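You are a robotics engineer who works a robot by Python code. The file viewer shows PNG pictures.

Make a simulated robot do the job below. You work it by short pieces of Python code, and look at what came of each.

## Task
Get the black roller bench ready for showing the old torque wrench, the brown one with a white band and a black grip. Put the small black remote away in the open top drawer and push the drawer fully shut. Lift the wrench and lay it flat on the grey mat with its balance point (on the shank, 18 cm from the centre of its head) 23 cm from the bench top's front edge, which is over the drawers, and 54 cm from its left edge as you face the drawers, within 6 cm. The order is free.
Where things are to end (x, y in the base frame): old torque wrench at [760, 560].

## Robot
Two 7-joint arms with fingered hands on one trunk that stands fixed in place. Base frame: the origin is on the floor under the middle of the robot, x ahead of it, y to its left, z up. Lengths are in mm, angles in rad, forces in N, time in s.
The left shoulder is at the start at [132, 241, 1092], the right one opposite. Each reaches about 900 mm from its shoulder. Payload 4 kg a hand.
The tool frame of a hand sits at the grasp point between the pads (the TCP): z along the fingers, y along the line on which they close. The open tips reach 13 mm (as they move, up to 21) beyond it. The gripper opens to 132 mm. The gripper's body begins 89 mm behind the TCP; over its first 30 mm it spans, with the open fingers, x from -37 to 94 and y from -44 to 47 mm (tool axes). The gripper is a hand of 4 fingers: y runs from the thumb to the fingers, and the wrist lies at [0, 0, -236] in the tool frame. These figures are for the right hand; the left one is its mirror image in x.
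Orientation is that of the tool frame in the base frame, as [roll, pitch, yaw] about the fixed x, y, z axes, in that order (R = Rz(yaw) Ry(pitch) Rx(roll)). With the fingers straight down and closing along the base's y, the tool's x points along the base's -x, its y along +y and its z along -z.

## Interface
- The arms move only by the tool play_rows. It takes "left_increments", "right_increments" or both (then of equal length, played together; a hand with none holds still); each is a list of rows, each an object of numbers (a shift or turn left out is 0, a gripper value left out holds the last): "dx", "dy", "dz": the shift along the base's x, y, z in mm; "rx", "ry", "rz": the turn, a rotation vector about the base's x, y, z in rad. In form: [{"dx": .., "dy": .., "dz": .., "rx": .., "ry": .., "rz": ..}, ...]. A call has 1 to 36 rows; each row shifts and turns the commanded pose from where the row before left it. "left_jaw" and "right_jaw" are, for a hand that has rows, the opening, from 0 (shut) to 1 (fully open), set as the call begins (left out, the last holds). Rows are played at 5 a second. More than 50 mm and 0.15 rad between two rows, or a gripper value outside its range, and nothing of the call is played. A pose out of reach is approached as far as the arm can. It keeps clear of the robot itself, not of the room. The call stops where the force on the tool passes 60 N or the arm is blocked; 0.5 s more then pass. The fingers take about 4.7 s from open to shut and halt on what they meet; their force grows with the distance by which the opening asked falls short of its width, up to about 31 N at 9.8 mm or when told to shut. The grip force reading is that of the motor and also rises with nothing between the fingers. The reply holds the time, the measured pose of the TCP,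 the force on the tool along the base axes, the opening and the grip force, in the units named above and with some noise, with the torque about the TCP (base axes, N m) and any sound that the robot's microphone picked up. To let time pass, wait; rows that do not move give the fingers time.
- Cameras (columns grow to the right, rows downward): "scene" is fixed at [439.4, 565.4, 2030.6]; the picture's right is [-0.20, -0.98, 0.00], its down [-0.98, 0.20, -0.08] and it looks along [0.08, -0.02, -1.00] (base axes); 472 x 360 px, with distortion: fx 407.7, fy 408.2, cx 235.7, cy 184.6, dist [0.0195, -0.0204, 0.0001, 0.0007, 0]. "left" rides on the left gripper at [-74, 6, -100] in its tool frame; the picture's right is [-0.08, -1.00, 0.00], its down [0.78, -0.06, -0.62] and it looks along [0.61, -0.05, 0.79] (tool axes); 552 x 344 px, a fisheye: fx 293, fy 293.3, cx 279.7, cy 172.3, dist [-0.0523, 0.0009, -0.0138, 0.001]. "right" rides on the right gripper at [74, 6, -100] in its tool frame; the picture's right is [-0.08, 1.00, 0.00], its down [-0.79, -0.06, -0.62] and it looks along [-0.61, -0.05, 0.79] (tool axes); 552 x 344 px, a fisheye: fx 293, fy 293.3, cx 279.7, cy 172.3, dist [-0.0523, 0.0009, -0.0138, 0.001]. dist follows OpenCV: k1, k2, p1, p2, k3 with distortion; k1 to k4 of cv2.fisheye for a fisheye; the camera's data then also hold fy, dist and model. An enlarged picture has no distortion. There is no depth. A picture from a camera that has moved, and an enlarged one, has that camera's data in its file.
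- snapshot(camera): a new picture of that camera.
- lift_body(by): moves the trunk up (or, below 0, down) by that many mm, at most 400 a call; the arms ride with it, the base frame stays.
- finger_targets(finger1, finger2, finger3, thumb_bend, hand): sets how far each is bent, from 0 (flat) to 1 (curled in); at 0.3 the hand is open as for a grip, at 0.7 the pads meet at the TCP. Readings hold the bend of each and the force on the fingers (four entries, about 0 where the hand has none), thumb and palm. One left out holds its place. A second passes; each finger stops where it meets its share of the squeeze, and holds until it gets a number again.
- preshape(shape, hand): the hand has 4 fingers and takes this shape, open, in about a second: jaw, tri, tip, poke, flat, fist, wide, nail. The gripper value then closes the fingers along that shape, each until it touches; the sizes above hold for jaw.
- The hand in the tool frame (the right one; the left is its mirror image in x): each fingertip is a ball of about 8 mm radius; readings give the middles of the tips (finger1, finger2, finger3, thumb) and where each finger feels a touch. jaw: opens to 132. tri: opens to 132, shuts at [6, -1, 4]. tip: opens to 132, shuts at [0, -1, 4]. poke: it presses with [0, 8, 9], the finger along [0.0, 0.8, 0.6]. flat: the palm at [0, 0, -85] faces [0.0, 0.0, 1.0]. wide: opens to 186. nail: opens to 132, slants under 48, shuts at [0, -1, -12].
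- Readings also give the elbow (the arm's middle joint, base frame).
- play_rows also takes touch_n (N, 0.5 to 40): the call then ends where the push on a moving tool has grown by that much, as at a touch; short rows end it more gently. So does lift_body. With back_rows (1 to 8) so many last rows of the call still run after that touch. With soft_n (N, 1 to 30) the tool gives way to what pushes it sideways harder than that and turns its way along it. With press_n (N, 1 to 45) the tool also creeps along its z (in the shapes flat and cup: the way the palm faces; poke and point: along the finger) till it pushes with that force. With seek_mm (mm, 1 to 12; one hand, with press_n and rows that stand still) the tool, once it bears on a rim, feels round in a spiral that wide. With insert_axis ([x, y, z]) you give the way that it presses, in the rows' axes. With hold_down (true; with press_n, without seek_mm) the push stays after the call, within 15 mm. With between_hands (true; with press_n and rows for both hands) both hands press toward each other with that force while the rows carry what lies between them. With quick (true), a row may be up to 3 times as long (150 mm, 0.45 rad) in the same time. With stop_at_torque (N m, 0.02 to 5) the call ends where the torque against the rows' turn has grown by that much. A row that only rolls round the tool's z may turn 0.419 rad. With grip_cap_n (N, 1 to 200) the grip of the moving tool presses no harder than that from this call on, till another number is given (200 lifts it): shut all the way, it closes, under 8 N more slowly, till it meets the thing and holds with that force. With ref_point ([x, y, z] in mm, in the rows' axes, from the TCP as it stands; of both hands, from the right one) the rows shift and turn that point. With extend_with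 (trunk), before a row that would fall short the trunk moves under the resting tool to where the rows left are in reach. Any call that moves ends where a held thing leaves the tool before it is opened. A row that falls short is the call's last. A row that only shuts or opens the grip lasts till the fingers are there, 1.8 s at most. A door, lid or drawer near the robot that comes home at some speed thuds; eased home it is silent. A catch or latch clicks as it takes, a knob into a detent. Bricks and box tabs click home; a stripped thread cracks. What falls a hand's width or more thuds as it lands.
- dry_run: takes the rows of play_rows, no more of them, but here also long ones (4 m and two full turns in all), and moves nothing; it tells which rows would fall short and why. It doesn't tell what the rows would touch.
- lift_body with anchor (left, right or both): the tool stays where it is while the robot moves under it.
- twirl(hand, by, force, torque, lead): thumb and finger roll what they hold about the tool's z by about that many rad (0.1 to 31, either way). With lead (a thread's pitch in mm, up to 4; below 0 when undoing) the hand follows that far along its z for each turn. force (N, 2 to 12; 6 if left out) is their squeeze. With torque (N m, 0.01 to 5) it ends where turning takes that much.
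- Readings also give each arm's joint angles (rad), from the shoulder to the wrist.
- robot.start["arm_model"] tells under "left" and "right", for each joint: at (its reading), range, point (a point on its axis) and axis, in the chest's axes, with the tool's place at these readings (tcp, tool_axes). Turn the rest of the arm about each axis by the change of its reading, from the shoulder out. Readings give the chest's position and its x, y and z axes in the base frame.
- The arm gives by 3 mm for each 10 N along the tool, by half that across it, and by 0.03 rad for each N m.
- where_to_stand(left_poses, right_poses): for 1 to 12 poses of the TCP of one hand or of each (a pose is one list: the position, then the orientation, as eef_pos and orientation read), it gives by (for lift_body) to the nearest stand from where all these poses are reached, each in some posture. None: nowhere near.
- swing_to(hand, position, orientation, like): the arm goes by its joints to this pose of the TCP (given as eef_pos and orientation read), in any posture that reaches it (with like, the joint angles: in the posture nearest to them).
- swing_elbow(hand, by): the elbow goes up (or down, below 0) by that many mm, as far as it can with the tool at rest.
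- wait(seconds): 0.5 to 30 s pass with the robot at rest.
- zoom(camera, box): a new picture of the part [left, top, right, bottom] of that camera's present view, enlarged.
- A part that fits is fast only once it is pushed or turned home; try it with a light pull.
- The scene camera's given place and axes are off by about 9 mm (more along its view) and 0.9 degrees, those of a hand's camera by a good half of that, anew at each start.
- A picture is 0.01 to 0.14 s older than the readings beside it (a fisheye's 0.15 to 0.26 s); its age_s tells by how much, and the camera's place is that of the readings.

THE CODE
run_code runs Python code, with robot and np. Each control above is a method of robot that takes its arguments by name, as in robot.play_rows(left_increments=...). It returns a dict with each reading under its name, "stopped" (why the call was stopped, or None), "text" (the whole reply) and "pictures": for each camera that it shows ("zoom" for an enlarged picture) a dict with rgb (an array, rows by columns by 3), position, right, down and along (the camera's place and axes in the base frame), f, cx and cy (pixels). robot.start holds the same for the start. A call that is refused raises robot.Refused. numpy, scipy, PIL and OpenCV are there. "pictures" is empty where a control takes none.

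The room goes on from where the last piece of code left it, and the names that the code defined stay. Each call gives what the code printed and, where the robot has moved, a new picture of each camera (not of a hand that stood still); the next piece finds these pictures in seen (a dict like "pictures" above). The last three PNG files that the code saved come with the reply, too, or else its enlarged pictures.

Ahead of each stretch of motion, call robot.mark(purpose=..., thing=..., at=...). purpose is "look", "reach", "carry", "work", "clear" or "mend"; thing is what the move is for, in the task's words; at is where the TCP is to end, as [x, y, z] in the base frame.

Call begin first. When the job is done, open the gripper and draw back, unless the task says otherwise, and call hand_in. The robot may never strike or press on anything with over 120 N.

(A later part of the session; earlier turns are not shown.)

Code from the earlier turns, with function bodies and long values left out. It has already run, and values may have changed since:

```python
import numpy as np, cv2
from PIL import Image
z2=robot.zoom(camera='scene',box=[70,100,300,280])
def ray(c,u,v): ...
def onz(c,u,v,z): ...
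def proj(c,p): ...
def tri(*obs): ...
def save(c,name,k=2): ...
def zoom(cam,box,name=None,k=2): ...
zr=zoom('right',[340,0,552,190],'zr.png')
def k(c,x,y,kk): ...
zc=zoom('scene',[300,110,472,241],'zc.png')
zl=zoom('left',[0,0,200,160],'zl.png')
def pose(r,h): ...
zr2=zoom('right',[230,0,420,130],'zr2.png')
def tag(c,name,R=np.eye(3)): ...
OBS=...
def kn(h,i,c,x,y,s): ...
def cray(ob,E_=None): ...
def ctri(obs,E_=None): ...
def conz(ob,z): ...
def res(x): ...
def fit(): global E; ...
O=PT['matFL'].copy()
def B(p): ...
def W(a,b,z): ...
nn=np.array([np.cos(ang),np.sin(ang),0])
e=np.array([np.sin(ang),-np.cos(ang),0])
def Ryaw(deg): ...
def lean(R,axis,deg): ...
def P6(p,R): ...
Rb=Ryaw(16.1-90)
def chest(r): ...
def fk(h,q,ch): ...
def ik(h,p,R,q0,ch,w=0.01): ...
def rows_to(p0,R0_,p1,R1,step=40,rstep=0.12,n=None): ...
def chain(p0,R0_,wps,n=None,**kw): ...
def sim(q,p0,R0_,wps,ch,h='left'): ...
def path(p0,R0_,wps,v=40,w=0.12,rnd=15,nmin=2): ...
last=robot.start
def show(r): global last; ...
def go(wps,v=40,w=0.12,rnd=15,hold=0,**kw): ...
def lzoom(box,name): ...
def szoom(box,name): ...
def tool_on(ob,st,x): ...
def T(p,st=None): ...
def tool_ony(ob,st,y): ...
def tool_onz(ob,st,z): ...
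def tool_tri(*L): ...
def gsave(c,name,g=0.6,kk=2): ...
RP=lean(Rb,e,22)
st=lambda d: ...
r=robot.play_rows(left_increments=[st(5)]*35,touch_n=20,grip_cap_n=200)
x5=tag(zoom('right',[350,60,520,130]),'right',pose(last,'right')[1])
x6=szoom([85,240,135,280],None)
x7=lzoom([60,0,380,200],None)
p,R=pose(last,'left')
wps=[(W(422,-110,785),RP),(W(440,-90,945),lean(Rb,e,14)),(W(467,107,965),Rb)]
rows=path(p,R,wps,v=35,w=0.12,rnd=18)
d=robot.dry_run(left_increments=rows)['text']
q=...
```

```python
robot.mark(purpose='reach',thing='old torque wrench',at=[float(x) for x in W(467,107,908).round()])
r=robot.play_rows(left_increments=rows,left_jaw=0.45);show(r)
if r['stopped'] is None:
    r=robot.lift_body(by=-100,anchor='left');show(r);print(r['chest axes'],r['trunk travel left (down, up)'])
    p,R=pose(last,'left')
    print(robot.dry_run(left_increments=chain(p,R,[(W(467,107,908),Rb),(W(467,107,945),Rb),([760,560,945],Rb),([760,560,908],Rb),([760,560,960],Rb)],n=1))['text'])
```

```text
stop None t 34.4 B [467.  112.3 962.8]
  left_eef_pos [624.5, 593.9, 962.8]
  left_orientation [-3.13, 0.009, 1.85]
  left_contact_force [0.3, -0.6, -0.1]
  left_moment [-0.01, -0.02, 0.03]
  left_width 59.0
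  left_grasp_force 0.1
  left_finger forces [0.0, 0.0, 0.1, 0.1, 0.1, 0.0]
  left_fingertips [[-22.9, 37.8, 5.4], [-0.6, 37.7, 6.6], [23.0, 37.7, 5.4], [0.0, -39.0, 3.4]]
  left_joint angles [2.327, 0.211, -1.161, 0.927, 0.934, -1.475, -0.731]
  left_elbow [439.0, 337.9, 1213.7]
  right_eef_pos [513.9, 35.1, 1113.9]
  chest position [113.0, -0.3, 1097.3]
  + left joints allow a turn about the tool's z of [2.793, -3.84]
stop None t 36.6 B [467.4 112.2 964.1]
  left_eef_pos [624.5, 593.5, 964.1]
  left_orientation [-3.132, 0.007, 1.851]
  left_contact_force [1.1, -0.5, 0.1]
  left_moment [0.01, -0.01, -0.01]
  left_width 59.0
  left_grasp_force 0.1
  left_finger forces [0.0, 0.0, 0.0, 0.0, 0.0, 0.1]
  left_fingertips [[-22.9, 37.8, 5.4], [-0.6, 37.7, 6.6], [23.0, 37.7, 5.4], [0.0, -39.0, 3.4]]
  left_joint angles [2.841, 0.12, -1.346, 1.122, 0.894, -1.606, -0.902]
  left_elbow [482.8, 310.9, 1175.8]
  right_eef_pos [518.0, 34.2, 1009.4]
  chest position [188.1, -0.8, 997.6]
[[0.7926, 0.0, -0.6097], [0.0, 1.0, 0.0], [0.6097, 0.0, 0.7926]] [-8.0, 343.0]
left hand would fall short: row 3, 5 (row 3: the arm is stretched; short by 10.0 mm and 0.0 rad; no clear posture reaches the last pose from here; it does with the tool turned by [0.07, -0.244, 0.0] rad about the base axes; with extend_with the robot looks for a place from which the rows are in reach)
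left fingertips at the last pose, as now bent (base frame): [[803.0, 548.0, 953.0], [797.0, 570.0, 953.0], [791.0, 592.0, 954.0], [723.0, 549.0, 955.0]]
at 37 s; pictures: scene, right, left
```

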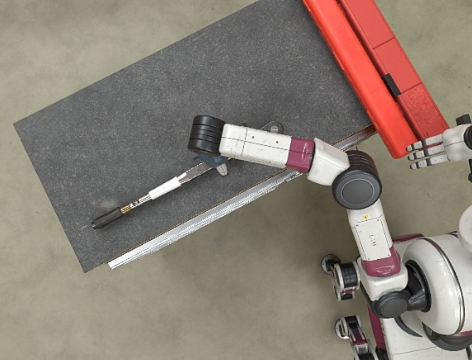

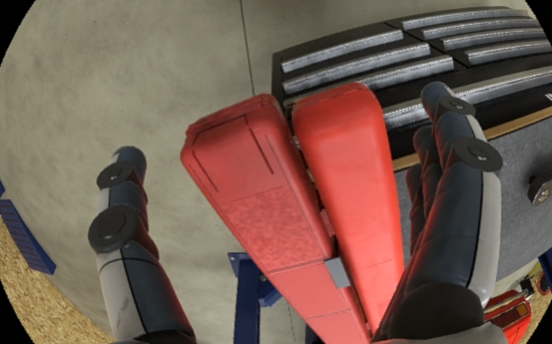

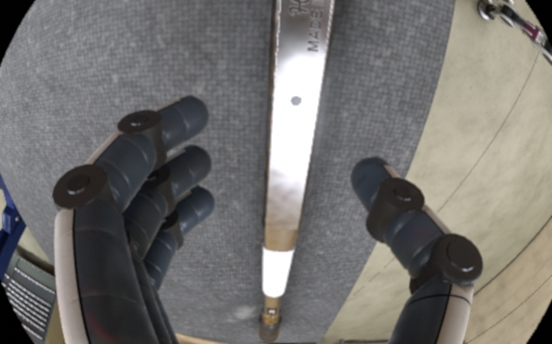

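```python
st4=last
w1=lzoom([240,30,350,170],'w1.png')
w2=tag(zoom('right',[500,120,552,215]),'right',pose(last,'right')[1]);gsave(w2,'w2.png',0.7)
```

```text
at 37 s; pictures: w1.png, w2.png
```

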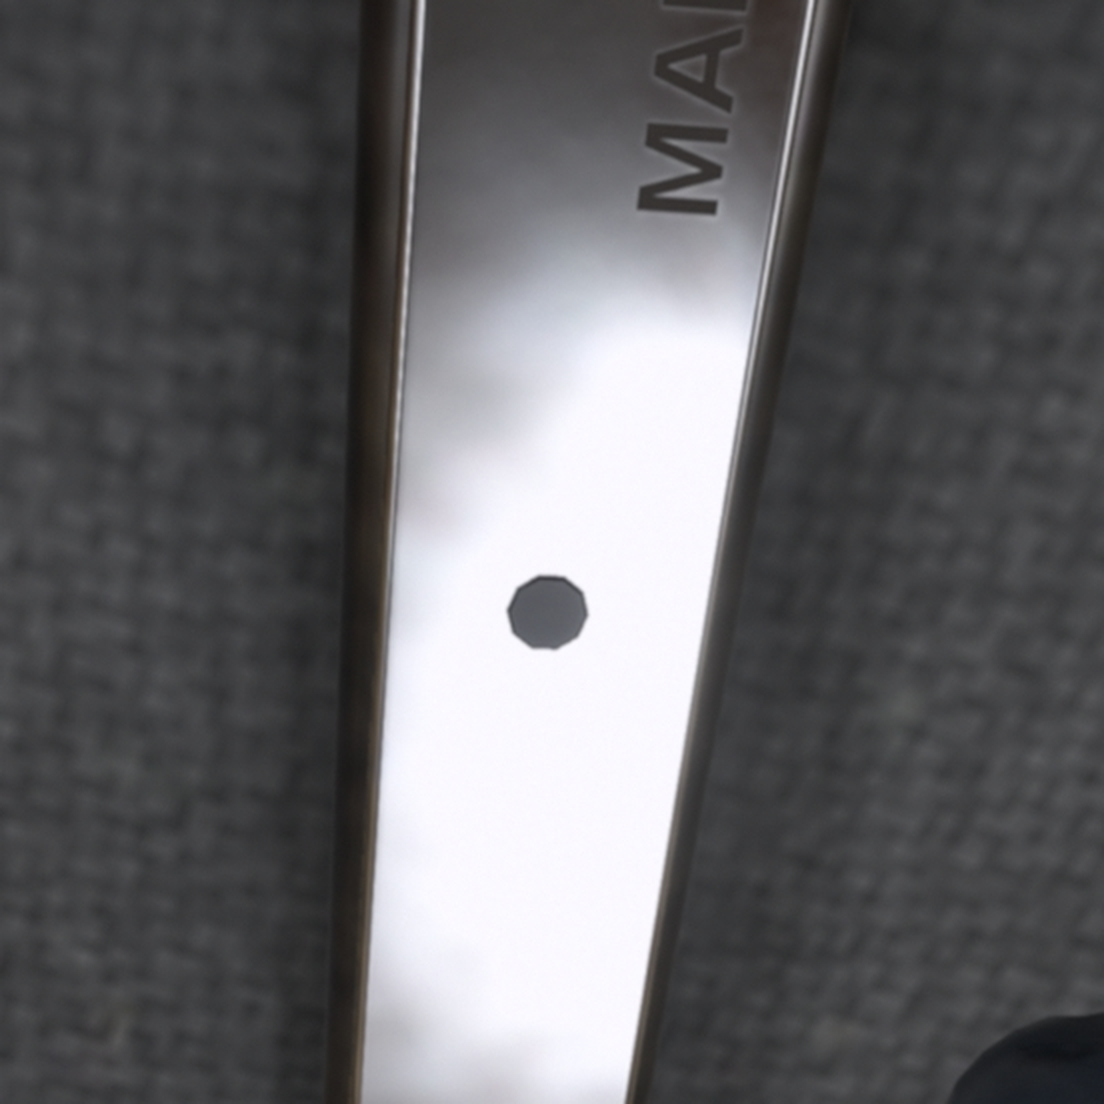

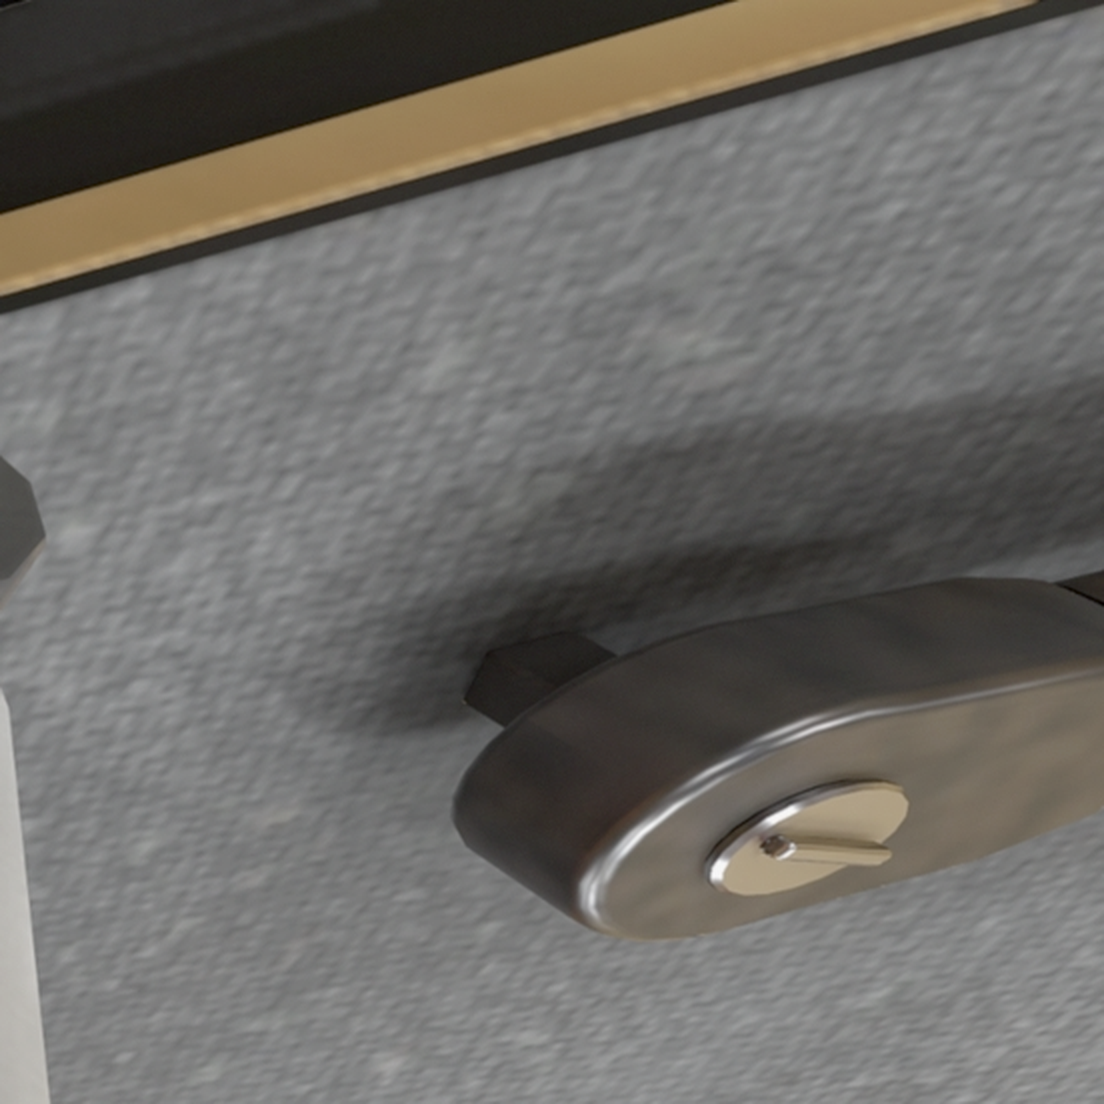

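```python
p,er=ctri(OBS['hole']+[k(w1,547,612,2)]);print('hole',B(p),np.linalg.norm(er,axis=1))
print('edges',[B(conz(k(w1,x,y,2),912)) for x,y in ((360,0),(853,0),(342,612),(733,612),(328,1100),(648,1100))])
def onb(ob,b):
    o,d=cray(ob);return B(o+d*((b-(o-O)@nn)/(d@nn)))
for b in (92,94,96): print(b,'lower edge',onb(k(zl,860,300,2),b),onb(k(zl,575,428,2),b),onb(k(zr,850,892,2),b))
RW=lean(Rb,e,5)
p,R=pose(last,'left')
print(robot.dry_run(left_increments=chain(p,R,[(W(467,107,908),RW),(W(467,107,955),RW),([760,560,950],RW),([760,560,908],RW),([760,560,960],RW)],n=1))['text'])
```

```text
hole [481.5 105.9 918.2] [0.93  1.117 0.158 1.579]
edges [array([518.1, 120.1, 912. ]), array([520.5,  89.1, 912. ]), array([477.3, 119. , 912. ]), array([479.5,  89.7, 912. ]), array([431.3, 117.8, 912. ]), array([433.4,  89.4, 912. ])]
92 lower edge [492.3  92.  902.1] [373.8  92.  893. ] [468.7  92.  890.4]
94 lower edge [491.3  94.  897.1] [370.7  94.  887.9] [465.6  94.  888.3]
96 lower edge [490.2  96.  892.1] [367.7  96.  882.7] [462.5  96.  886.2]
every row is in reach
left fingertips at the last pose, as now bent (base frame): [[803.0, 548.0, 957.0], [797.0, 570.0, 957.0], [791.0, 592.0, 958.0], [723.0, 549.0, 952.0]]
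at 37 s; pictures: scene
```

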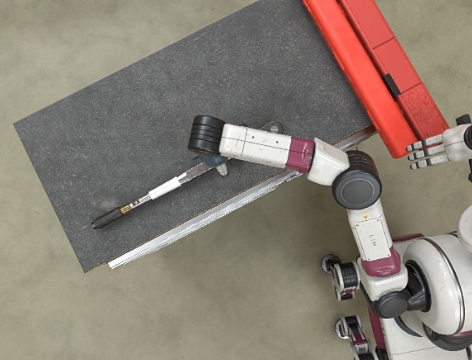

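```python
robot.mark(purpose='reach',thing='old torque wrench',at=[float(x) for x in W(467,105,909).round()])
r=go([(W(467,105,909),RW)],v=20)
print(B(np.array(r['left_eef_pos'])))
```

```text
stop None t 38.0 B [468.6 105.8 908. ]
  left_eef_pos [618.7, 590.5, 908.0]
  left_orientation [3.059, 0.0, 1.848]
  left_contact_force [0.2, 0.5, 0.2]
  left_moment [0.0, -0.02, -0.02]
  left_width 59.0
  left_grasp_force 0.0
  left_finger forces [0.0, 0.1, 0.0, 0.0, 0.0, 0.0]
  left_fingertips [[-22.9, 37.8, 5.4], [-0.6, 37.7, 6.6], [23.0, 37.7, 5.4], [0.0, -39.0, 3.4]]
  left_joint angles [2.735, 0.03, -1.412, 1.384, 1.114, -1.471, -1.086]
  left_elbow [507.3, 283.7, 1147.2]
  right_eef_pos [518.4, 34.1, 1009.6]
  chest position [188.1, -0.7, 997.5]
  + left joints allow a turn about the tool's z of [1.92, -4.189]
[468.6 105.8 908. ]
at 38 s; pictures: scene, left
```

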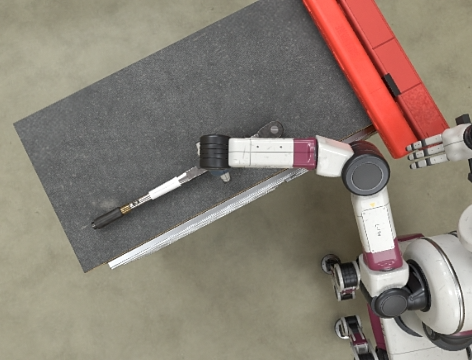

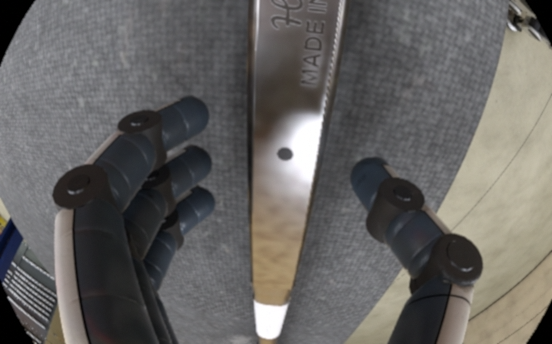

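```python
r=robot.play_rows(left_increments=[{'dz':0}],left_jaw=0.0,grip_cap_n=200);show(r)
```

```text
stop None t 40.5 B [468.6 106.  907.5]
  left_eef_pos [618.9, 590.6, 907.5]
  left_orientation [3.059, 0.0, 1.849]
  left_contact_force [2.1, -0.8, -0.9]
  left_moment [-0.02, -0.02, 0.08]
  left_width 26.0
  left_grasp_force 31.4
  left_finger forces [10.5, 10.2, 9.4, 0.0, 28.9, 0.1]
  left_fingertips [[-23.3, 20.3, 5.0], [-0.3, 20.3, 4.5], [23.0, 18.7, 5.5], [-0.3, -22.2, 3.3]]
  left_joint angles [2.735, 0.03, -1.41, 1.386, 1.114, -1.47, -1.084]
  left_elbow [507.3, 283.7, 1147.2]
  right_eef_pos [518.4, 34.1, 1009.7]
  chest position [188.1, -0.7, 997.5]
  + left_mean force [0.82, 0.29, 0.18]
  + left_touch [[-22.8, 15.6, 5.1], [0.3, 15.6, 4.5], [23.2, 13.8, 5.3], [-0.3, -16.3, 3.1]]
  + right_mean force [-0.01, -0.08, 0.0]
  + left joints allow a turn about the tool's z of [1.92, -4.189]
at 41 s; pictures: scene, left
```

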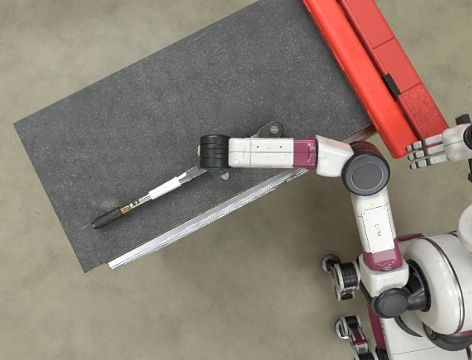

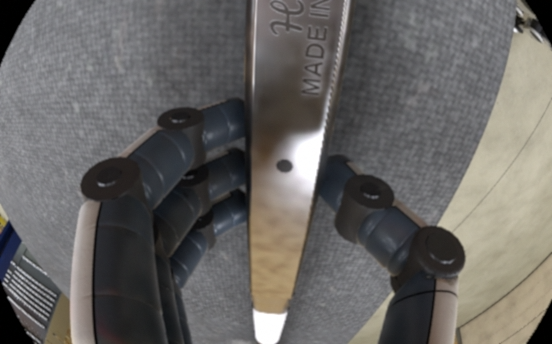

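```python
L5=tag(seen['left'],'left',pose(last,'left')[1]);st5=last
print('hole',[B(conz((L5,285,166),z)) for z in (915,917,919,921)])
robot.mark(purpose='carry',thing='old torque wrench',at=[760,559,908])
r=robot.play_rows(left_increments=[{'dz':d} for d in (3,5,8,10,10,10,7,3)]);show(r)
```

```text
hole [array([477.4, 103.9, 915. ]), array([478.9, 103.8, 917. ]), array([480.4, 103.8, 919. ]), array([481.9, 103.8, 921. ])]
stop None t 43.0 B [466.2 106.6 964.5]
  left_eef_pos [618.8, 593.1, 964.5]
  left_orientation [3.062, 0.001, 1.849]
  left_contact_force [0.8, -1.4, -13.8]
  left_moment [-0.05, 0.02, 0.07]
  left_width 26.0
  left_grasp_force 30.9
  left_finger forces [10.6, 9.3, 7.9, 0.0, 27.7, 0.0]
  left_fingertips [[-22.8, 20.1, 5.1], [-0.3, 20.3, 4.5], [23.0, 18.7, 5.5], [-0.3, -22.2, 3.3]]
  left_joint angles [2.805, 0.047, -1.466, 1.278, 1.052, -1.58, -1.026]
  left_elbow [494.2, 287.8, 1169.5]
  right_eef_pos [519.5, 35.5, 1010.1]
  chest position [189.3, 1.8, 997.3]
  + left_touch [[-22.9, 14.7, 4.4], [-0.2, 14.9, 4.8], [23.6, 14.2, 5.4], [-0.3, -15.6, 3.1]]
  + left joints allow a turn about the tool's z of [1.92, -4.014]
at 43 s; pictures: scene, left
```

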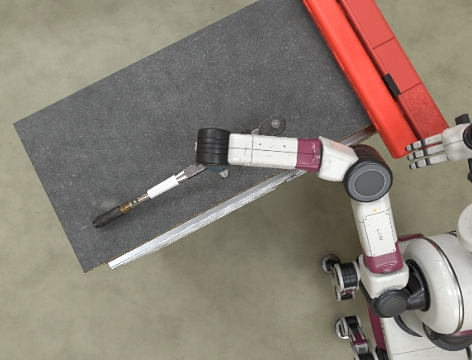

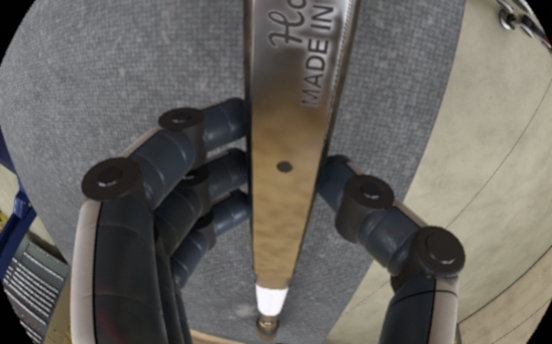

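```python
st6=last
L6=tag(seen['left'],'left',pose(last,'left')[1])
s=robot.snapshot(camera='left');print(s['text'])
L6b=tag(s['pictures']['left'],'left',pose(last,'left')[1])
Image.fromarray(np.hstack([c['rgb'][:,180:400] for c in (L5,L6,L6b)])).resize((1650,860),Image.LANCZOS).save('cmp.png')
w3=szoom([70,100,300,280],'w3.png')
w4=tag(zoom('right',[470,100,552,260]),'right',pose(last,'right')[1]);gsave(w4,'w4.png',0.7)
```

```text
taken
at 43 s; pictures: cmp.png, w3.png, w4.png
```

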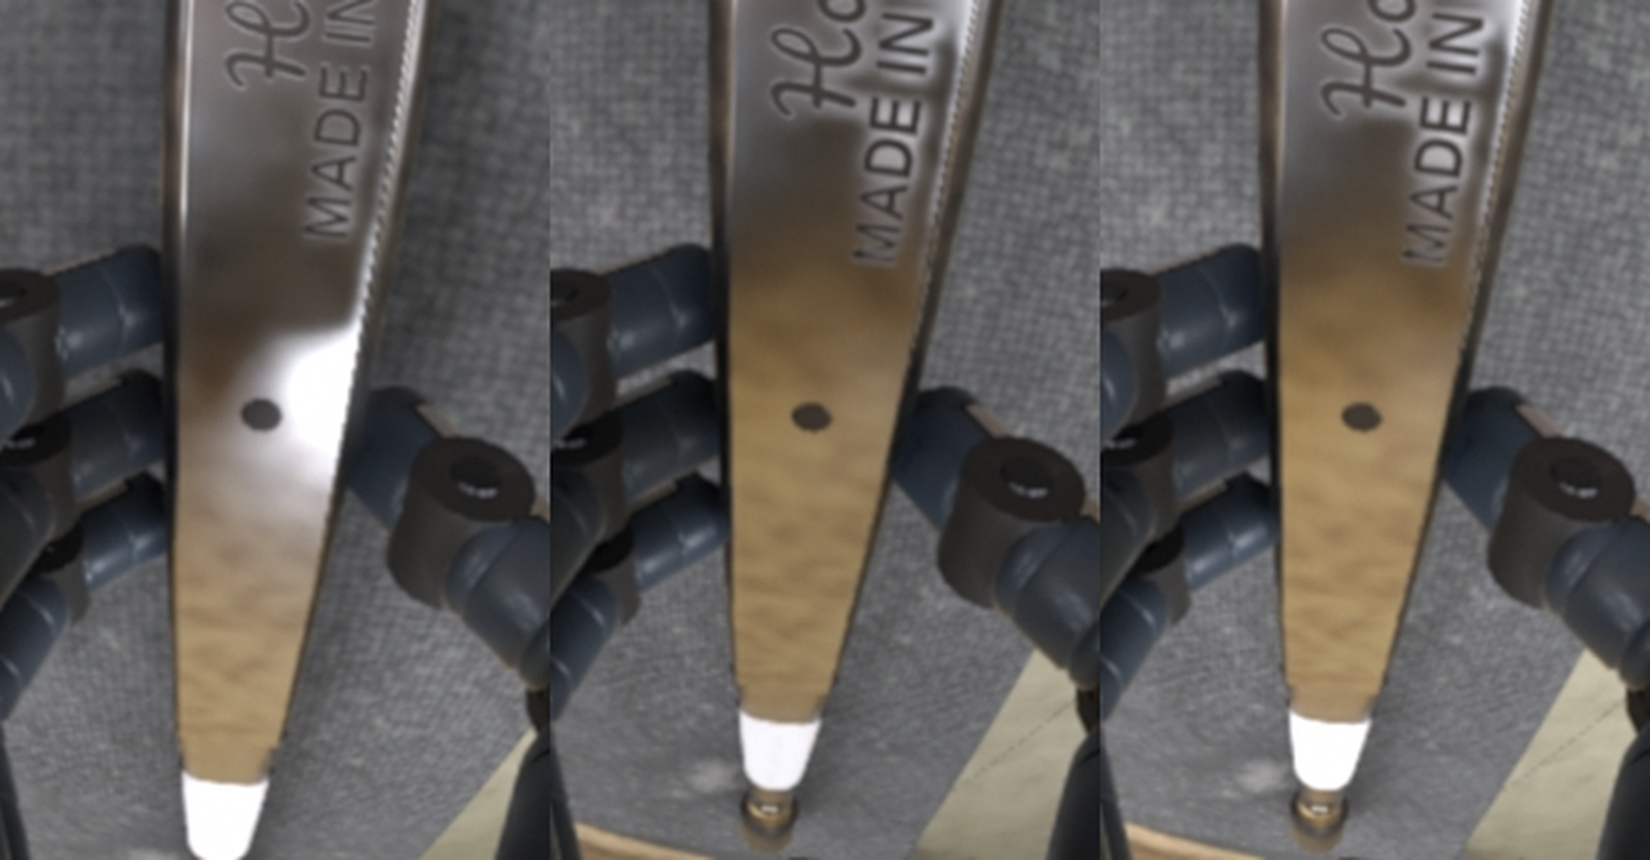

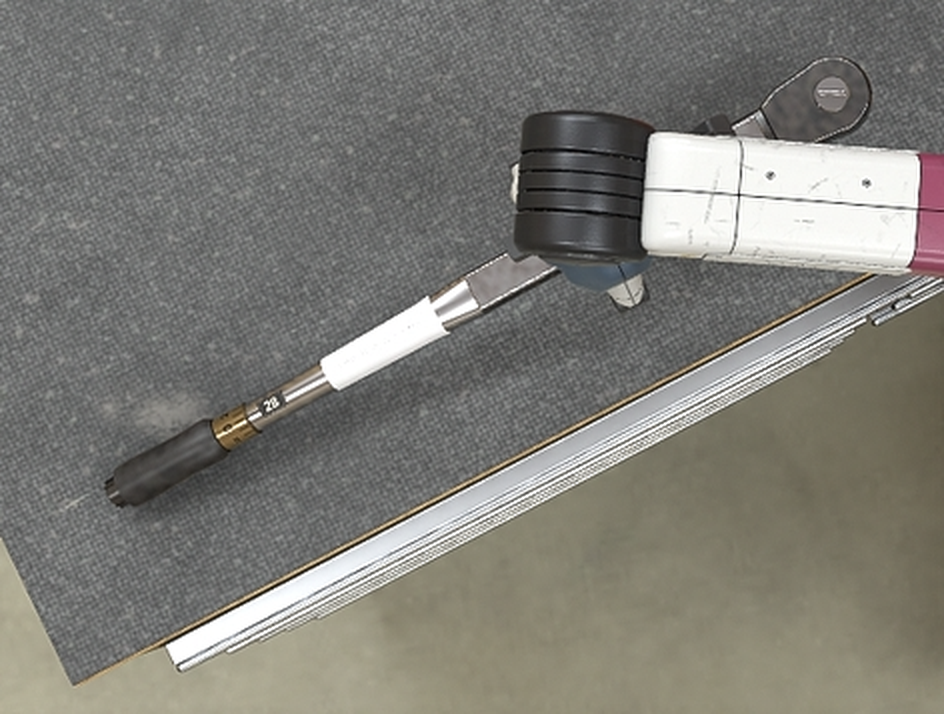

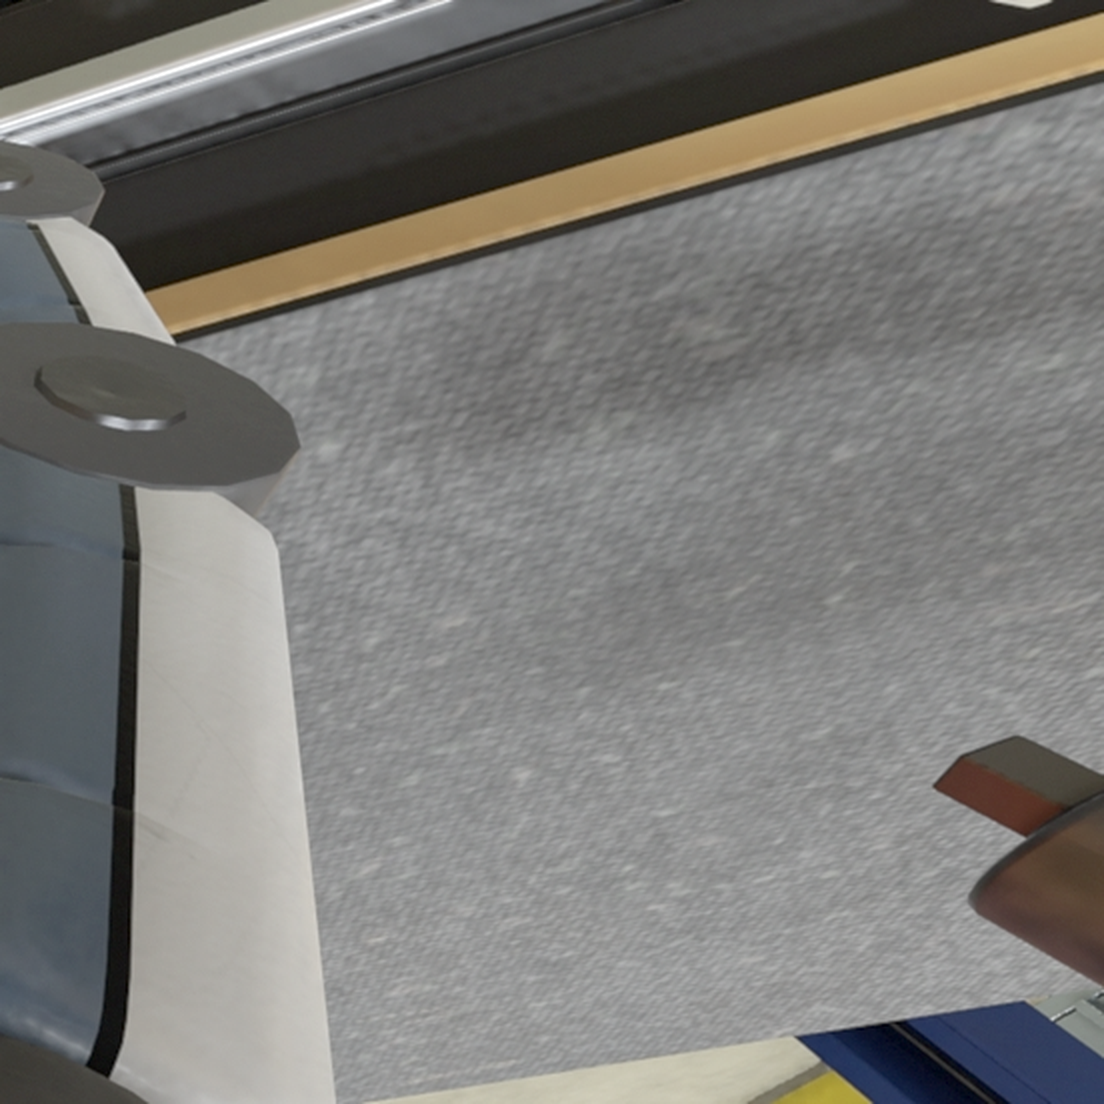

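```python
w5=lzoom([235,275,300,344],None);gsave(w5,'w5.png',0.7)
w6=szoom([80,190,150,245],'w6.png')
p,er=ctri([k(w3,271,403,2),(L6b,180+(1319-1100)/2.5-.3,807/2.5-.3)]);print('28',B(p),np.linalg.norm(er,axis=1))
print('drive',onb(k(w4,975,760,2),108),onb(k(w2,510,670,2),108))
print('head',[B(conz(k(w3,831,93,2),z)) for z in (980,990,1000,1010)])
print('end',[B(conz(k(w3,110,494,2),z)) for z in (895,905,915,925)])
z2c=tag(z2['pictures']['zoom'],'scene');print('end before',B(conz((z2c,51.5,248),895)))
```

```text
28 [218.3 104.5 927. ] [1.469 1.469]
drive [648.5 108.  960.7] [652.3 108.  883.8]
head [array([646.2, 112.5, 980. ]), array([644.3, 110.8, 990. ]), array([ 642.4,  109.1, 1000. ]), array([ 640.5,  107.3, 1010. ])]
end [array([ 83.6, 105.3, 895. ]), array([ 86.9, 103.8, 905. ]), array([ 90.1, 102.3, 915. ]), array([ 93.3, 100.7, 925. ])]
end before [ 78.9 105.9 895. ]
at 43 s; pictures: w5.png, w6.png
```

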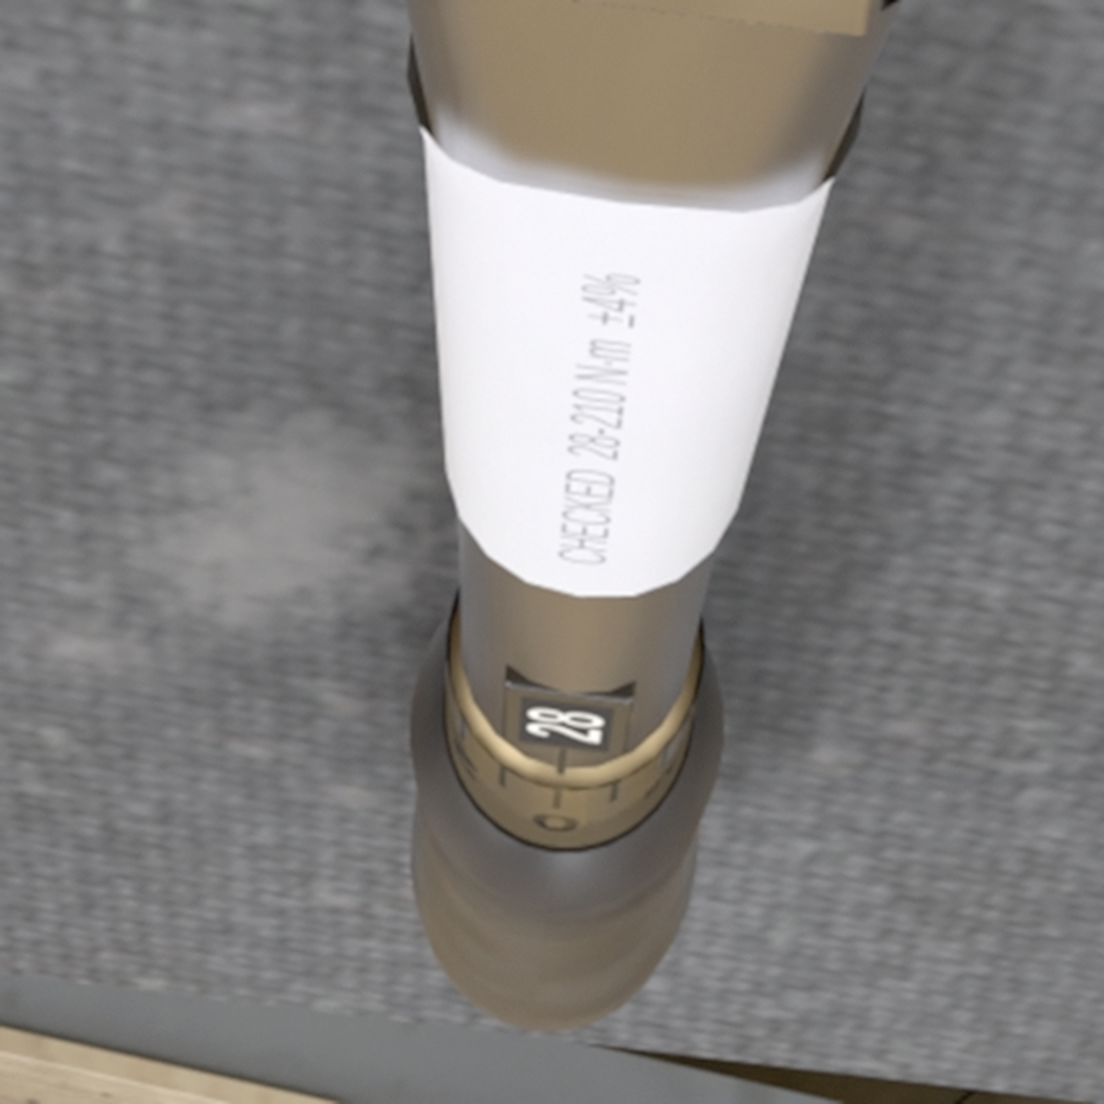

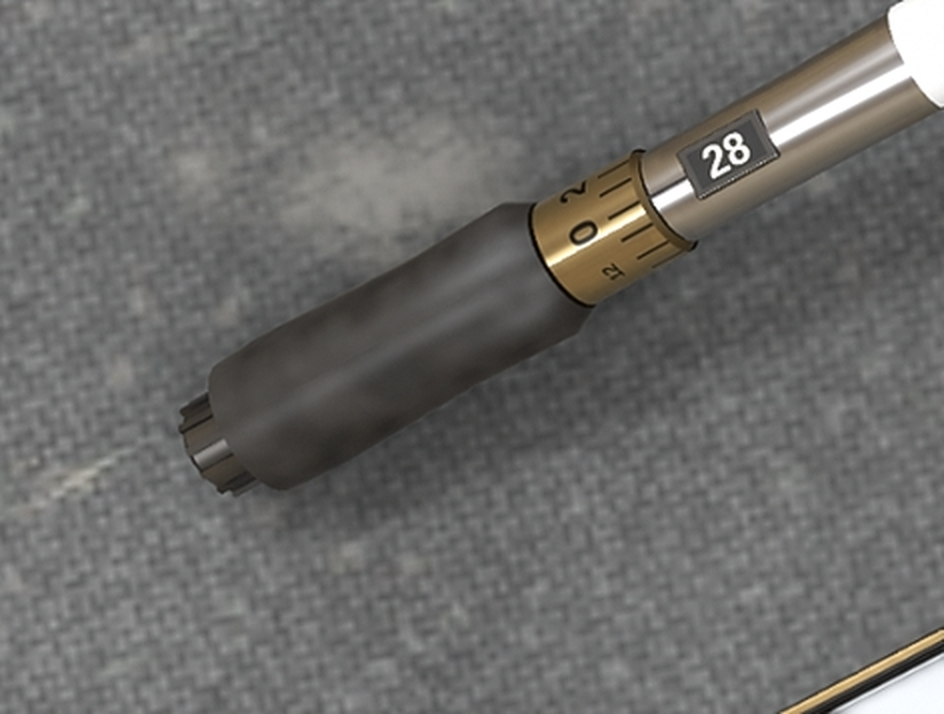

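```python
p,er=ctri([k(w6,726,155,2),k(w5,565,725,2)]);print('28',B(p),np.linalg.norm(er,axis=1))
r=robot.wait(seconds=0.6);show(r)
print(r['text'][:900])
w7=lzoom([235,275,300,344],None);gsave(w7,'w7.png',0.7)
w8=lzoom([235,90,345,230],None);gsave(w8,'w8.png',0.7)
```

```text
28 [218.4 103.5 928.4] [1.139 1.139]
stop None t 43.6 B [466.3 106.6 964.3]
  left_eef_pos [618.8, 593.0, 964.3]
  left_orientation [3.062, 0.001, 1.849]
  left_contact_force [1.4, -0.7, -13.5]
  left_moment [-0.06, 0.0, 0.05]
  left_width 26.0
  left_grasp_force 30.7
  left_finger forces [10.6, 9.2, 8.4, 0.1, 28.0, 0.0]
  left_fingertips [[-22.8, 20.1, 5.1], [-0.3, 20.3, 4.5], [23.0, 18.7, 5.5], [-0.3, -22.2, 3.3]]
  left_joint angles [2.805, 0.047, -1.466, 1.278, 1.052, -1.58, -1.026]
  left_elbow [494.2, 287.8, 1169.5]
  right_eef_pos [519.6, 35.5, 1010.0]
  chest position [189.3, 1.8, 997.3]
  + left_mean force [0.21, -0.73, -14.28]
  + left_touch [[-22.9, 15.3, 4.8], [0.0, 15.8, 5.0], [22.8, 14.5, 4.9], [0.4, -16.1, 5.0]]
  + right_mean force [-0.12, -0.49, 0.22]
clock: 43.6
left_eef_pos: [618.8, 593.0, 964.3]
left_orientation: [3.062, 0.001, 1.849]
left_contact_force: [1.4, -0.7, -13.5]
left_mean force: [0.21, -0.73, -14.28]
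left_moment: [-0.06, 0.0, 0.05]
left_width: 26.0
left_grasp_force: 30.7
left_shape: jaw
left_bend: [0.63, 0.63, 0.63, 0.62]
left_finger forces: [10.6, 9.2, 8.4, 0.1, 28.0, 0.0]
left_fingertips: [[-22.8, 20.1, 5.1], [-0.3, 20.3, 4.5], [23.0, 18.7, 5.5], [-0.3, -22.2, 3.3]]
left_touch: [[-22.9, 15.3, 4.8], [0.0, 15.8, 5.0], [22.8, 14.5, 4.9], [0.4, -16.1, 5.0]]
left_joint angles: [2.805, 0.047, -1.466, 1.278, 1.052, -1.58, -1.026]
left_elbow: [494.2, 287.8, 1169.5]
right_eef_pos: [519.6, 35.5, 1010.0]
right_orientation: [3.14, -0.022, -3.137]
right_contact_force: [-0.4, 0.1, -0.3]
right_mean force: [-0.12, -0.49, 0.22]
right_moment: [-0.02, 0.01, -0.04]
right_width: 131.9
right_grasp_force: 0.0
right_shape: jaw
right_bend: [0.
at 44 s; pictures: scene, w7.png, w8.png
```

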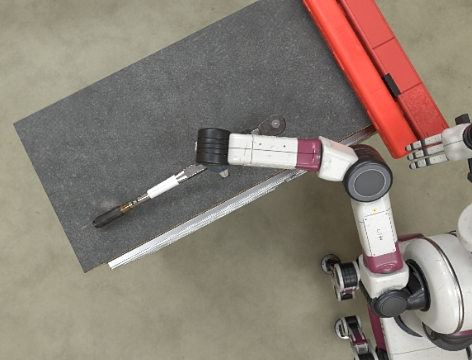

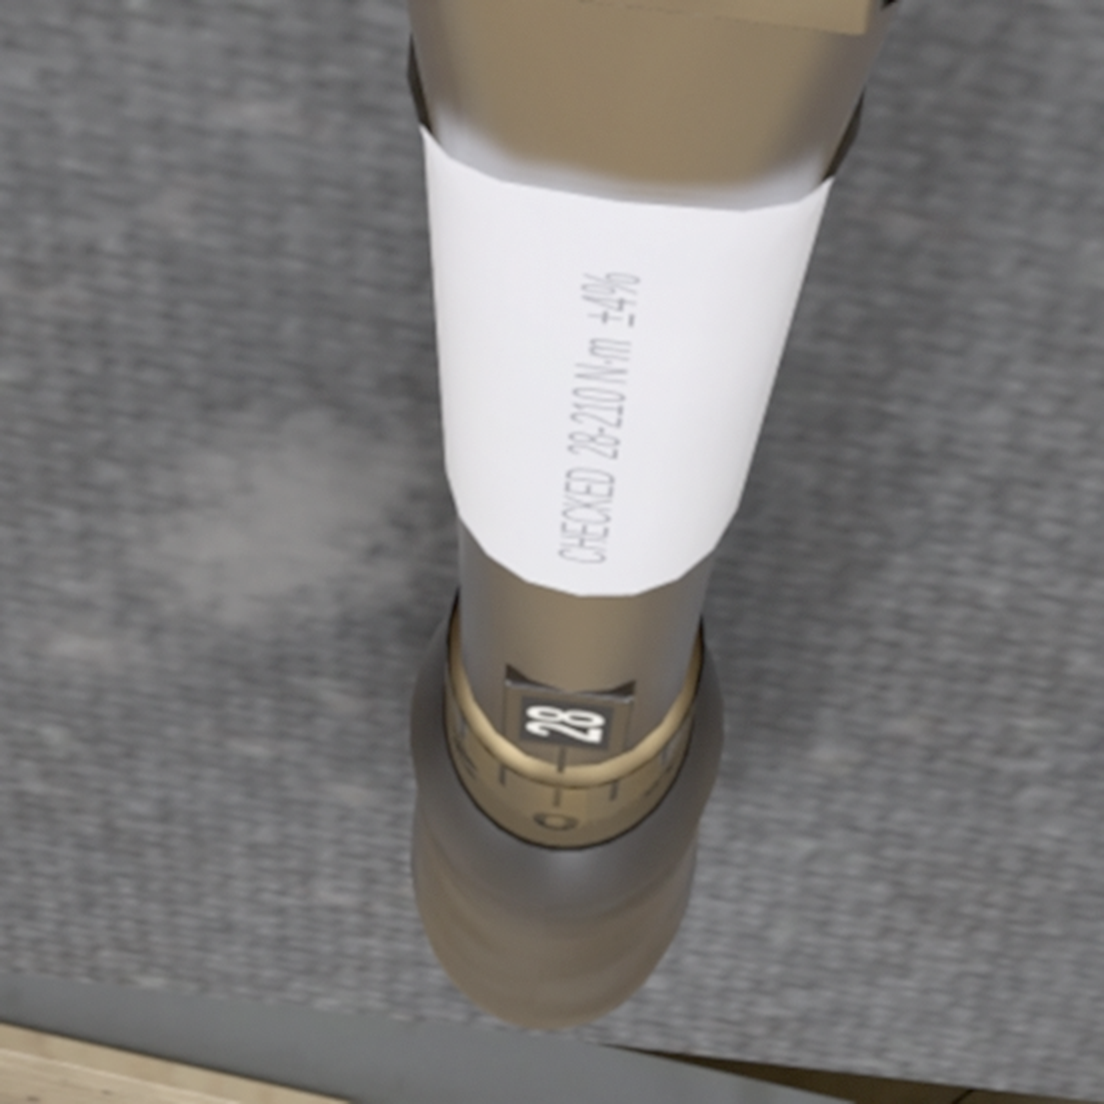

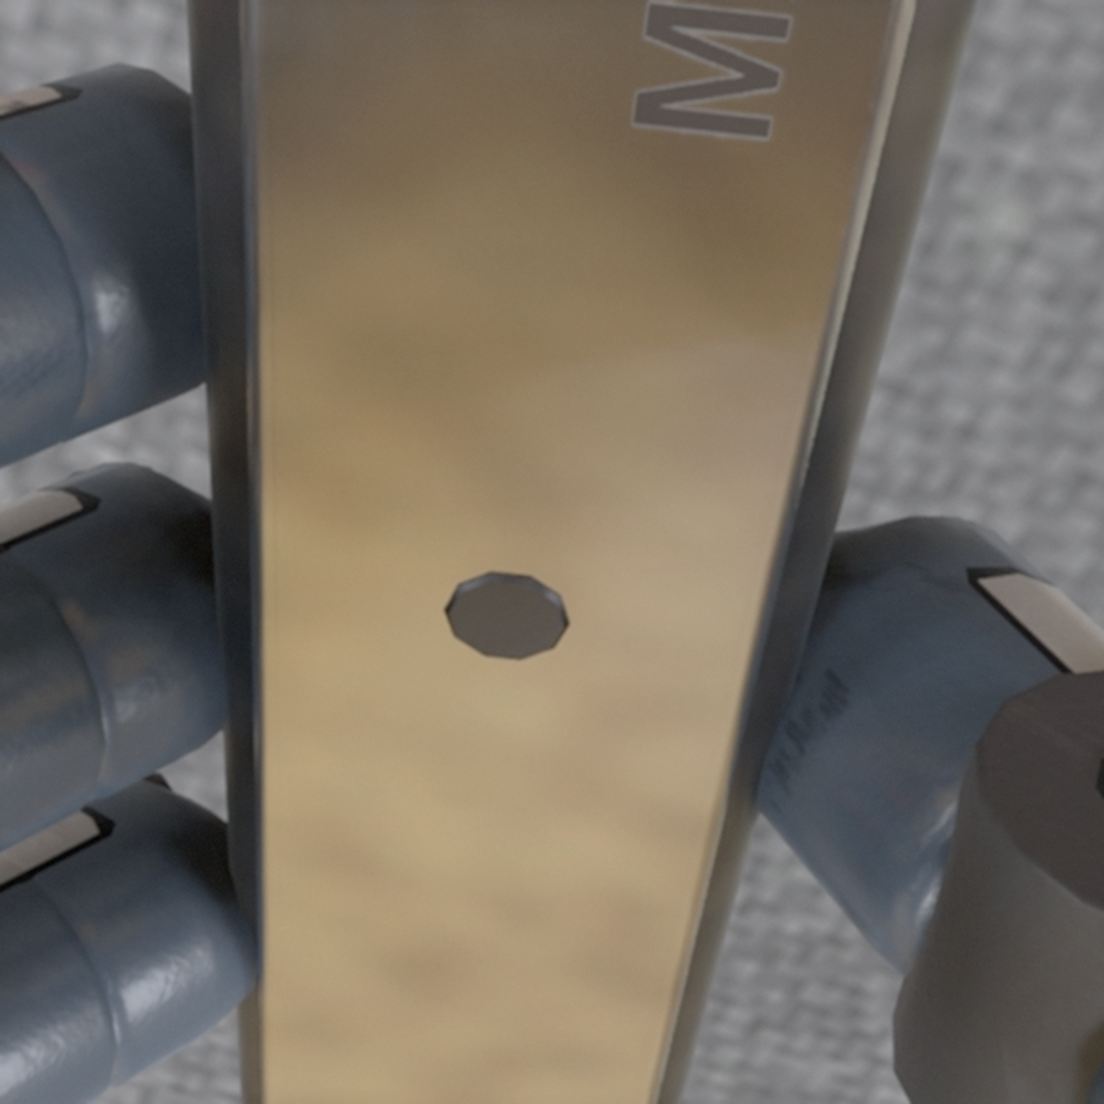

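```python
def plane(c,a,b):
    o,d1=cray(k(c,*a,2));_,d2=cray(k(c,*b,2));n_=np.cross(d1,d2);n_/=np.linalg.norm(n_);return o,n_*np.sign(n_@nn)
o,n1=plane(w7,(424,135),(446,470));_,n2=plane(w7,(832,180),(742,505))
ax=np.cross(n1,n2);ax/=np.linalg.norm(ax);ax*=np.sign(ax@e);print('axis',ax@e,ax@nn,ax[2])
m=n1+n2;m/=np.linalg.norm(m);print('midplane normal',m@e,m@nn,m[2])
for (x,y),a,rad in (((565,724),218,12.5),((556,822),198,14),((597,420),305,13.5)):
    o,d=cray(k(w7,x,y,2));pp=o+d*((a-(o-O)@e)/(d@e));print(B(pp),'off',(pp-o)@m,'roll',np.degrees(np.arcsin((pp-o)@m/rad))-np.degrees(m[2]))
print('shank at head',onb(k(x5,1047,783,2),95),onb(k(x5,1003,755,2),93),onb(k(x5,1003,755,2),95))
print('head side',onb(k(w2,1060,585,2),93),onb(k(w2,1100,572,2),93))
print('drive foot',[B(conz(k(w2,x,y,2),879.2)) for x,y in ((463,700),(487,655),(565,633))])
w9=szoom([255,108,299,141],'w9.png')
w10=tag(zoom('right',[522,195,552,250]),'right',pose(last,'right')[1]);gsave(w10,'w10.png',0.7)
im=Image.fromarray((255*(zl['rgb']/255.)**0.5).astype(np.uint8)).crop((170,60,500,270)).resize((1320,840),Image.LANCZOS);im.save('zlb.png')
```

```text
axis 0.9678483249960057 0.006900366063746586 0.2514398630897902
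midplane normal -0.009674571202936652 0.9999051887265036 0.009798787162417642
[218.  102.5 927.8] off 0.424628474187482 roll 1.385298942443133
[198.  102.2 928.1] off 0.3492965252883491 roll 0.8682346810828481
[305.  103.  943.4] off 0.27129787535021715 roll 0.5900723110106443
shank at head [601.6  95.  920.3] [601.6  93.  904.5] [599.4  95.  902.5]
head side [604.7  93.  902.3] [599.4  93.  901.7]
drive foot [array([651.5, 119.4, 879.2]), array([651.2, 109. , 879.2]), array([640.7, 108.1, 879.2])]
at 44 s; pictures: w9.png, w10.png, zlb.png
```

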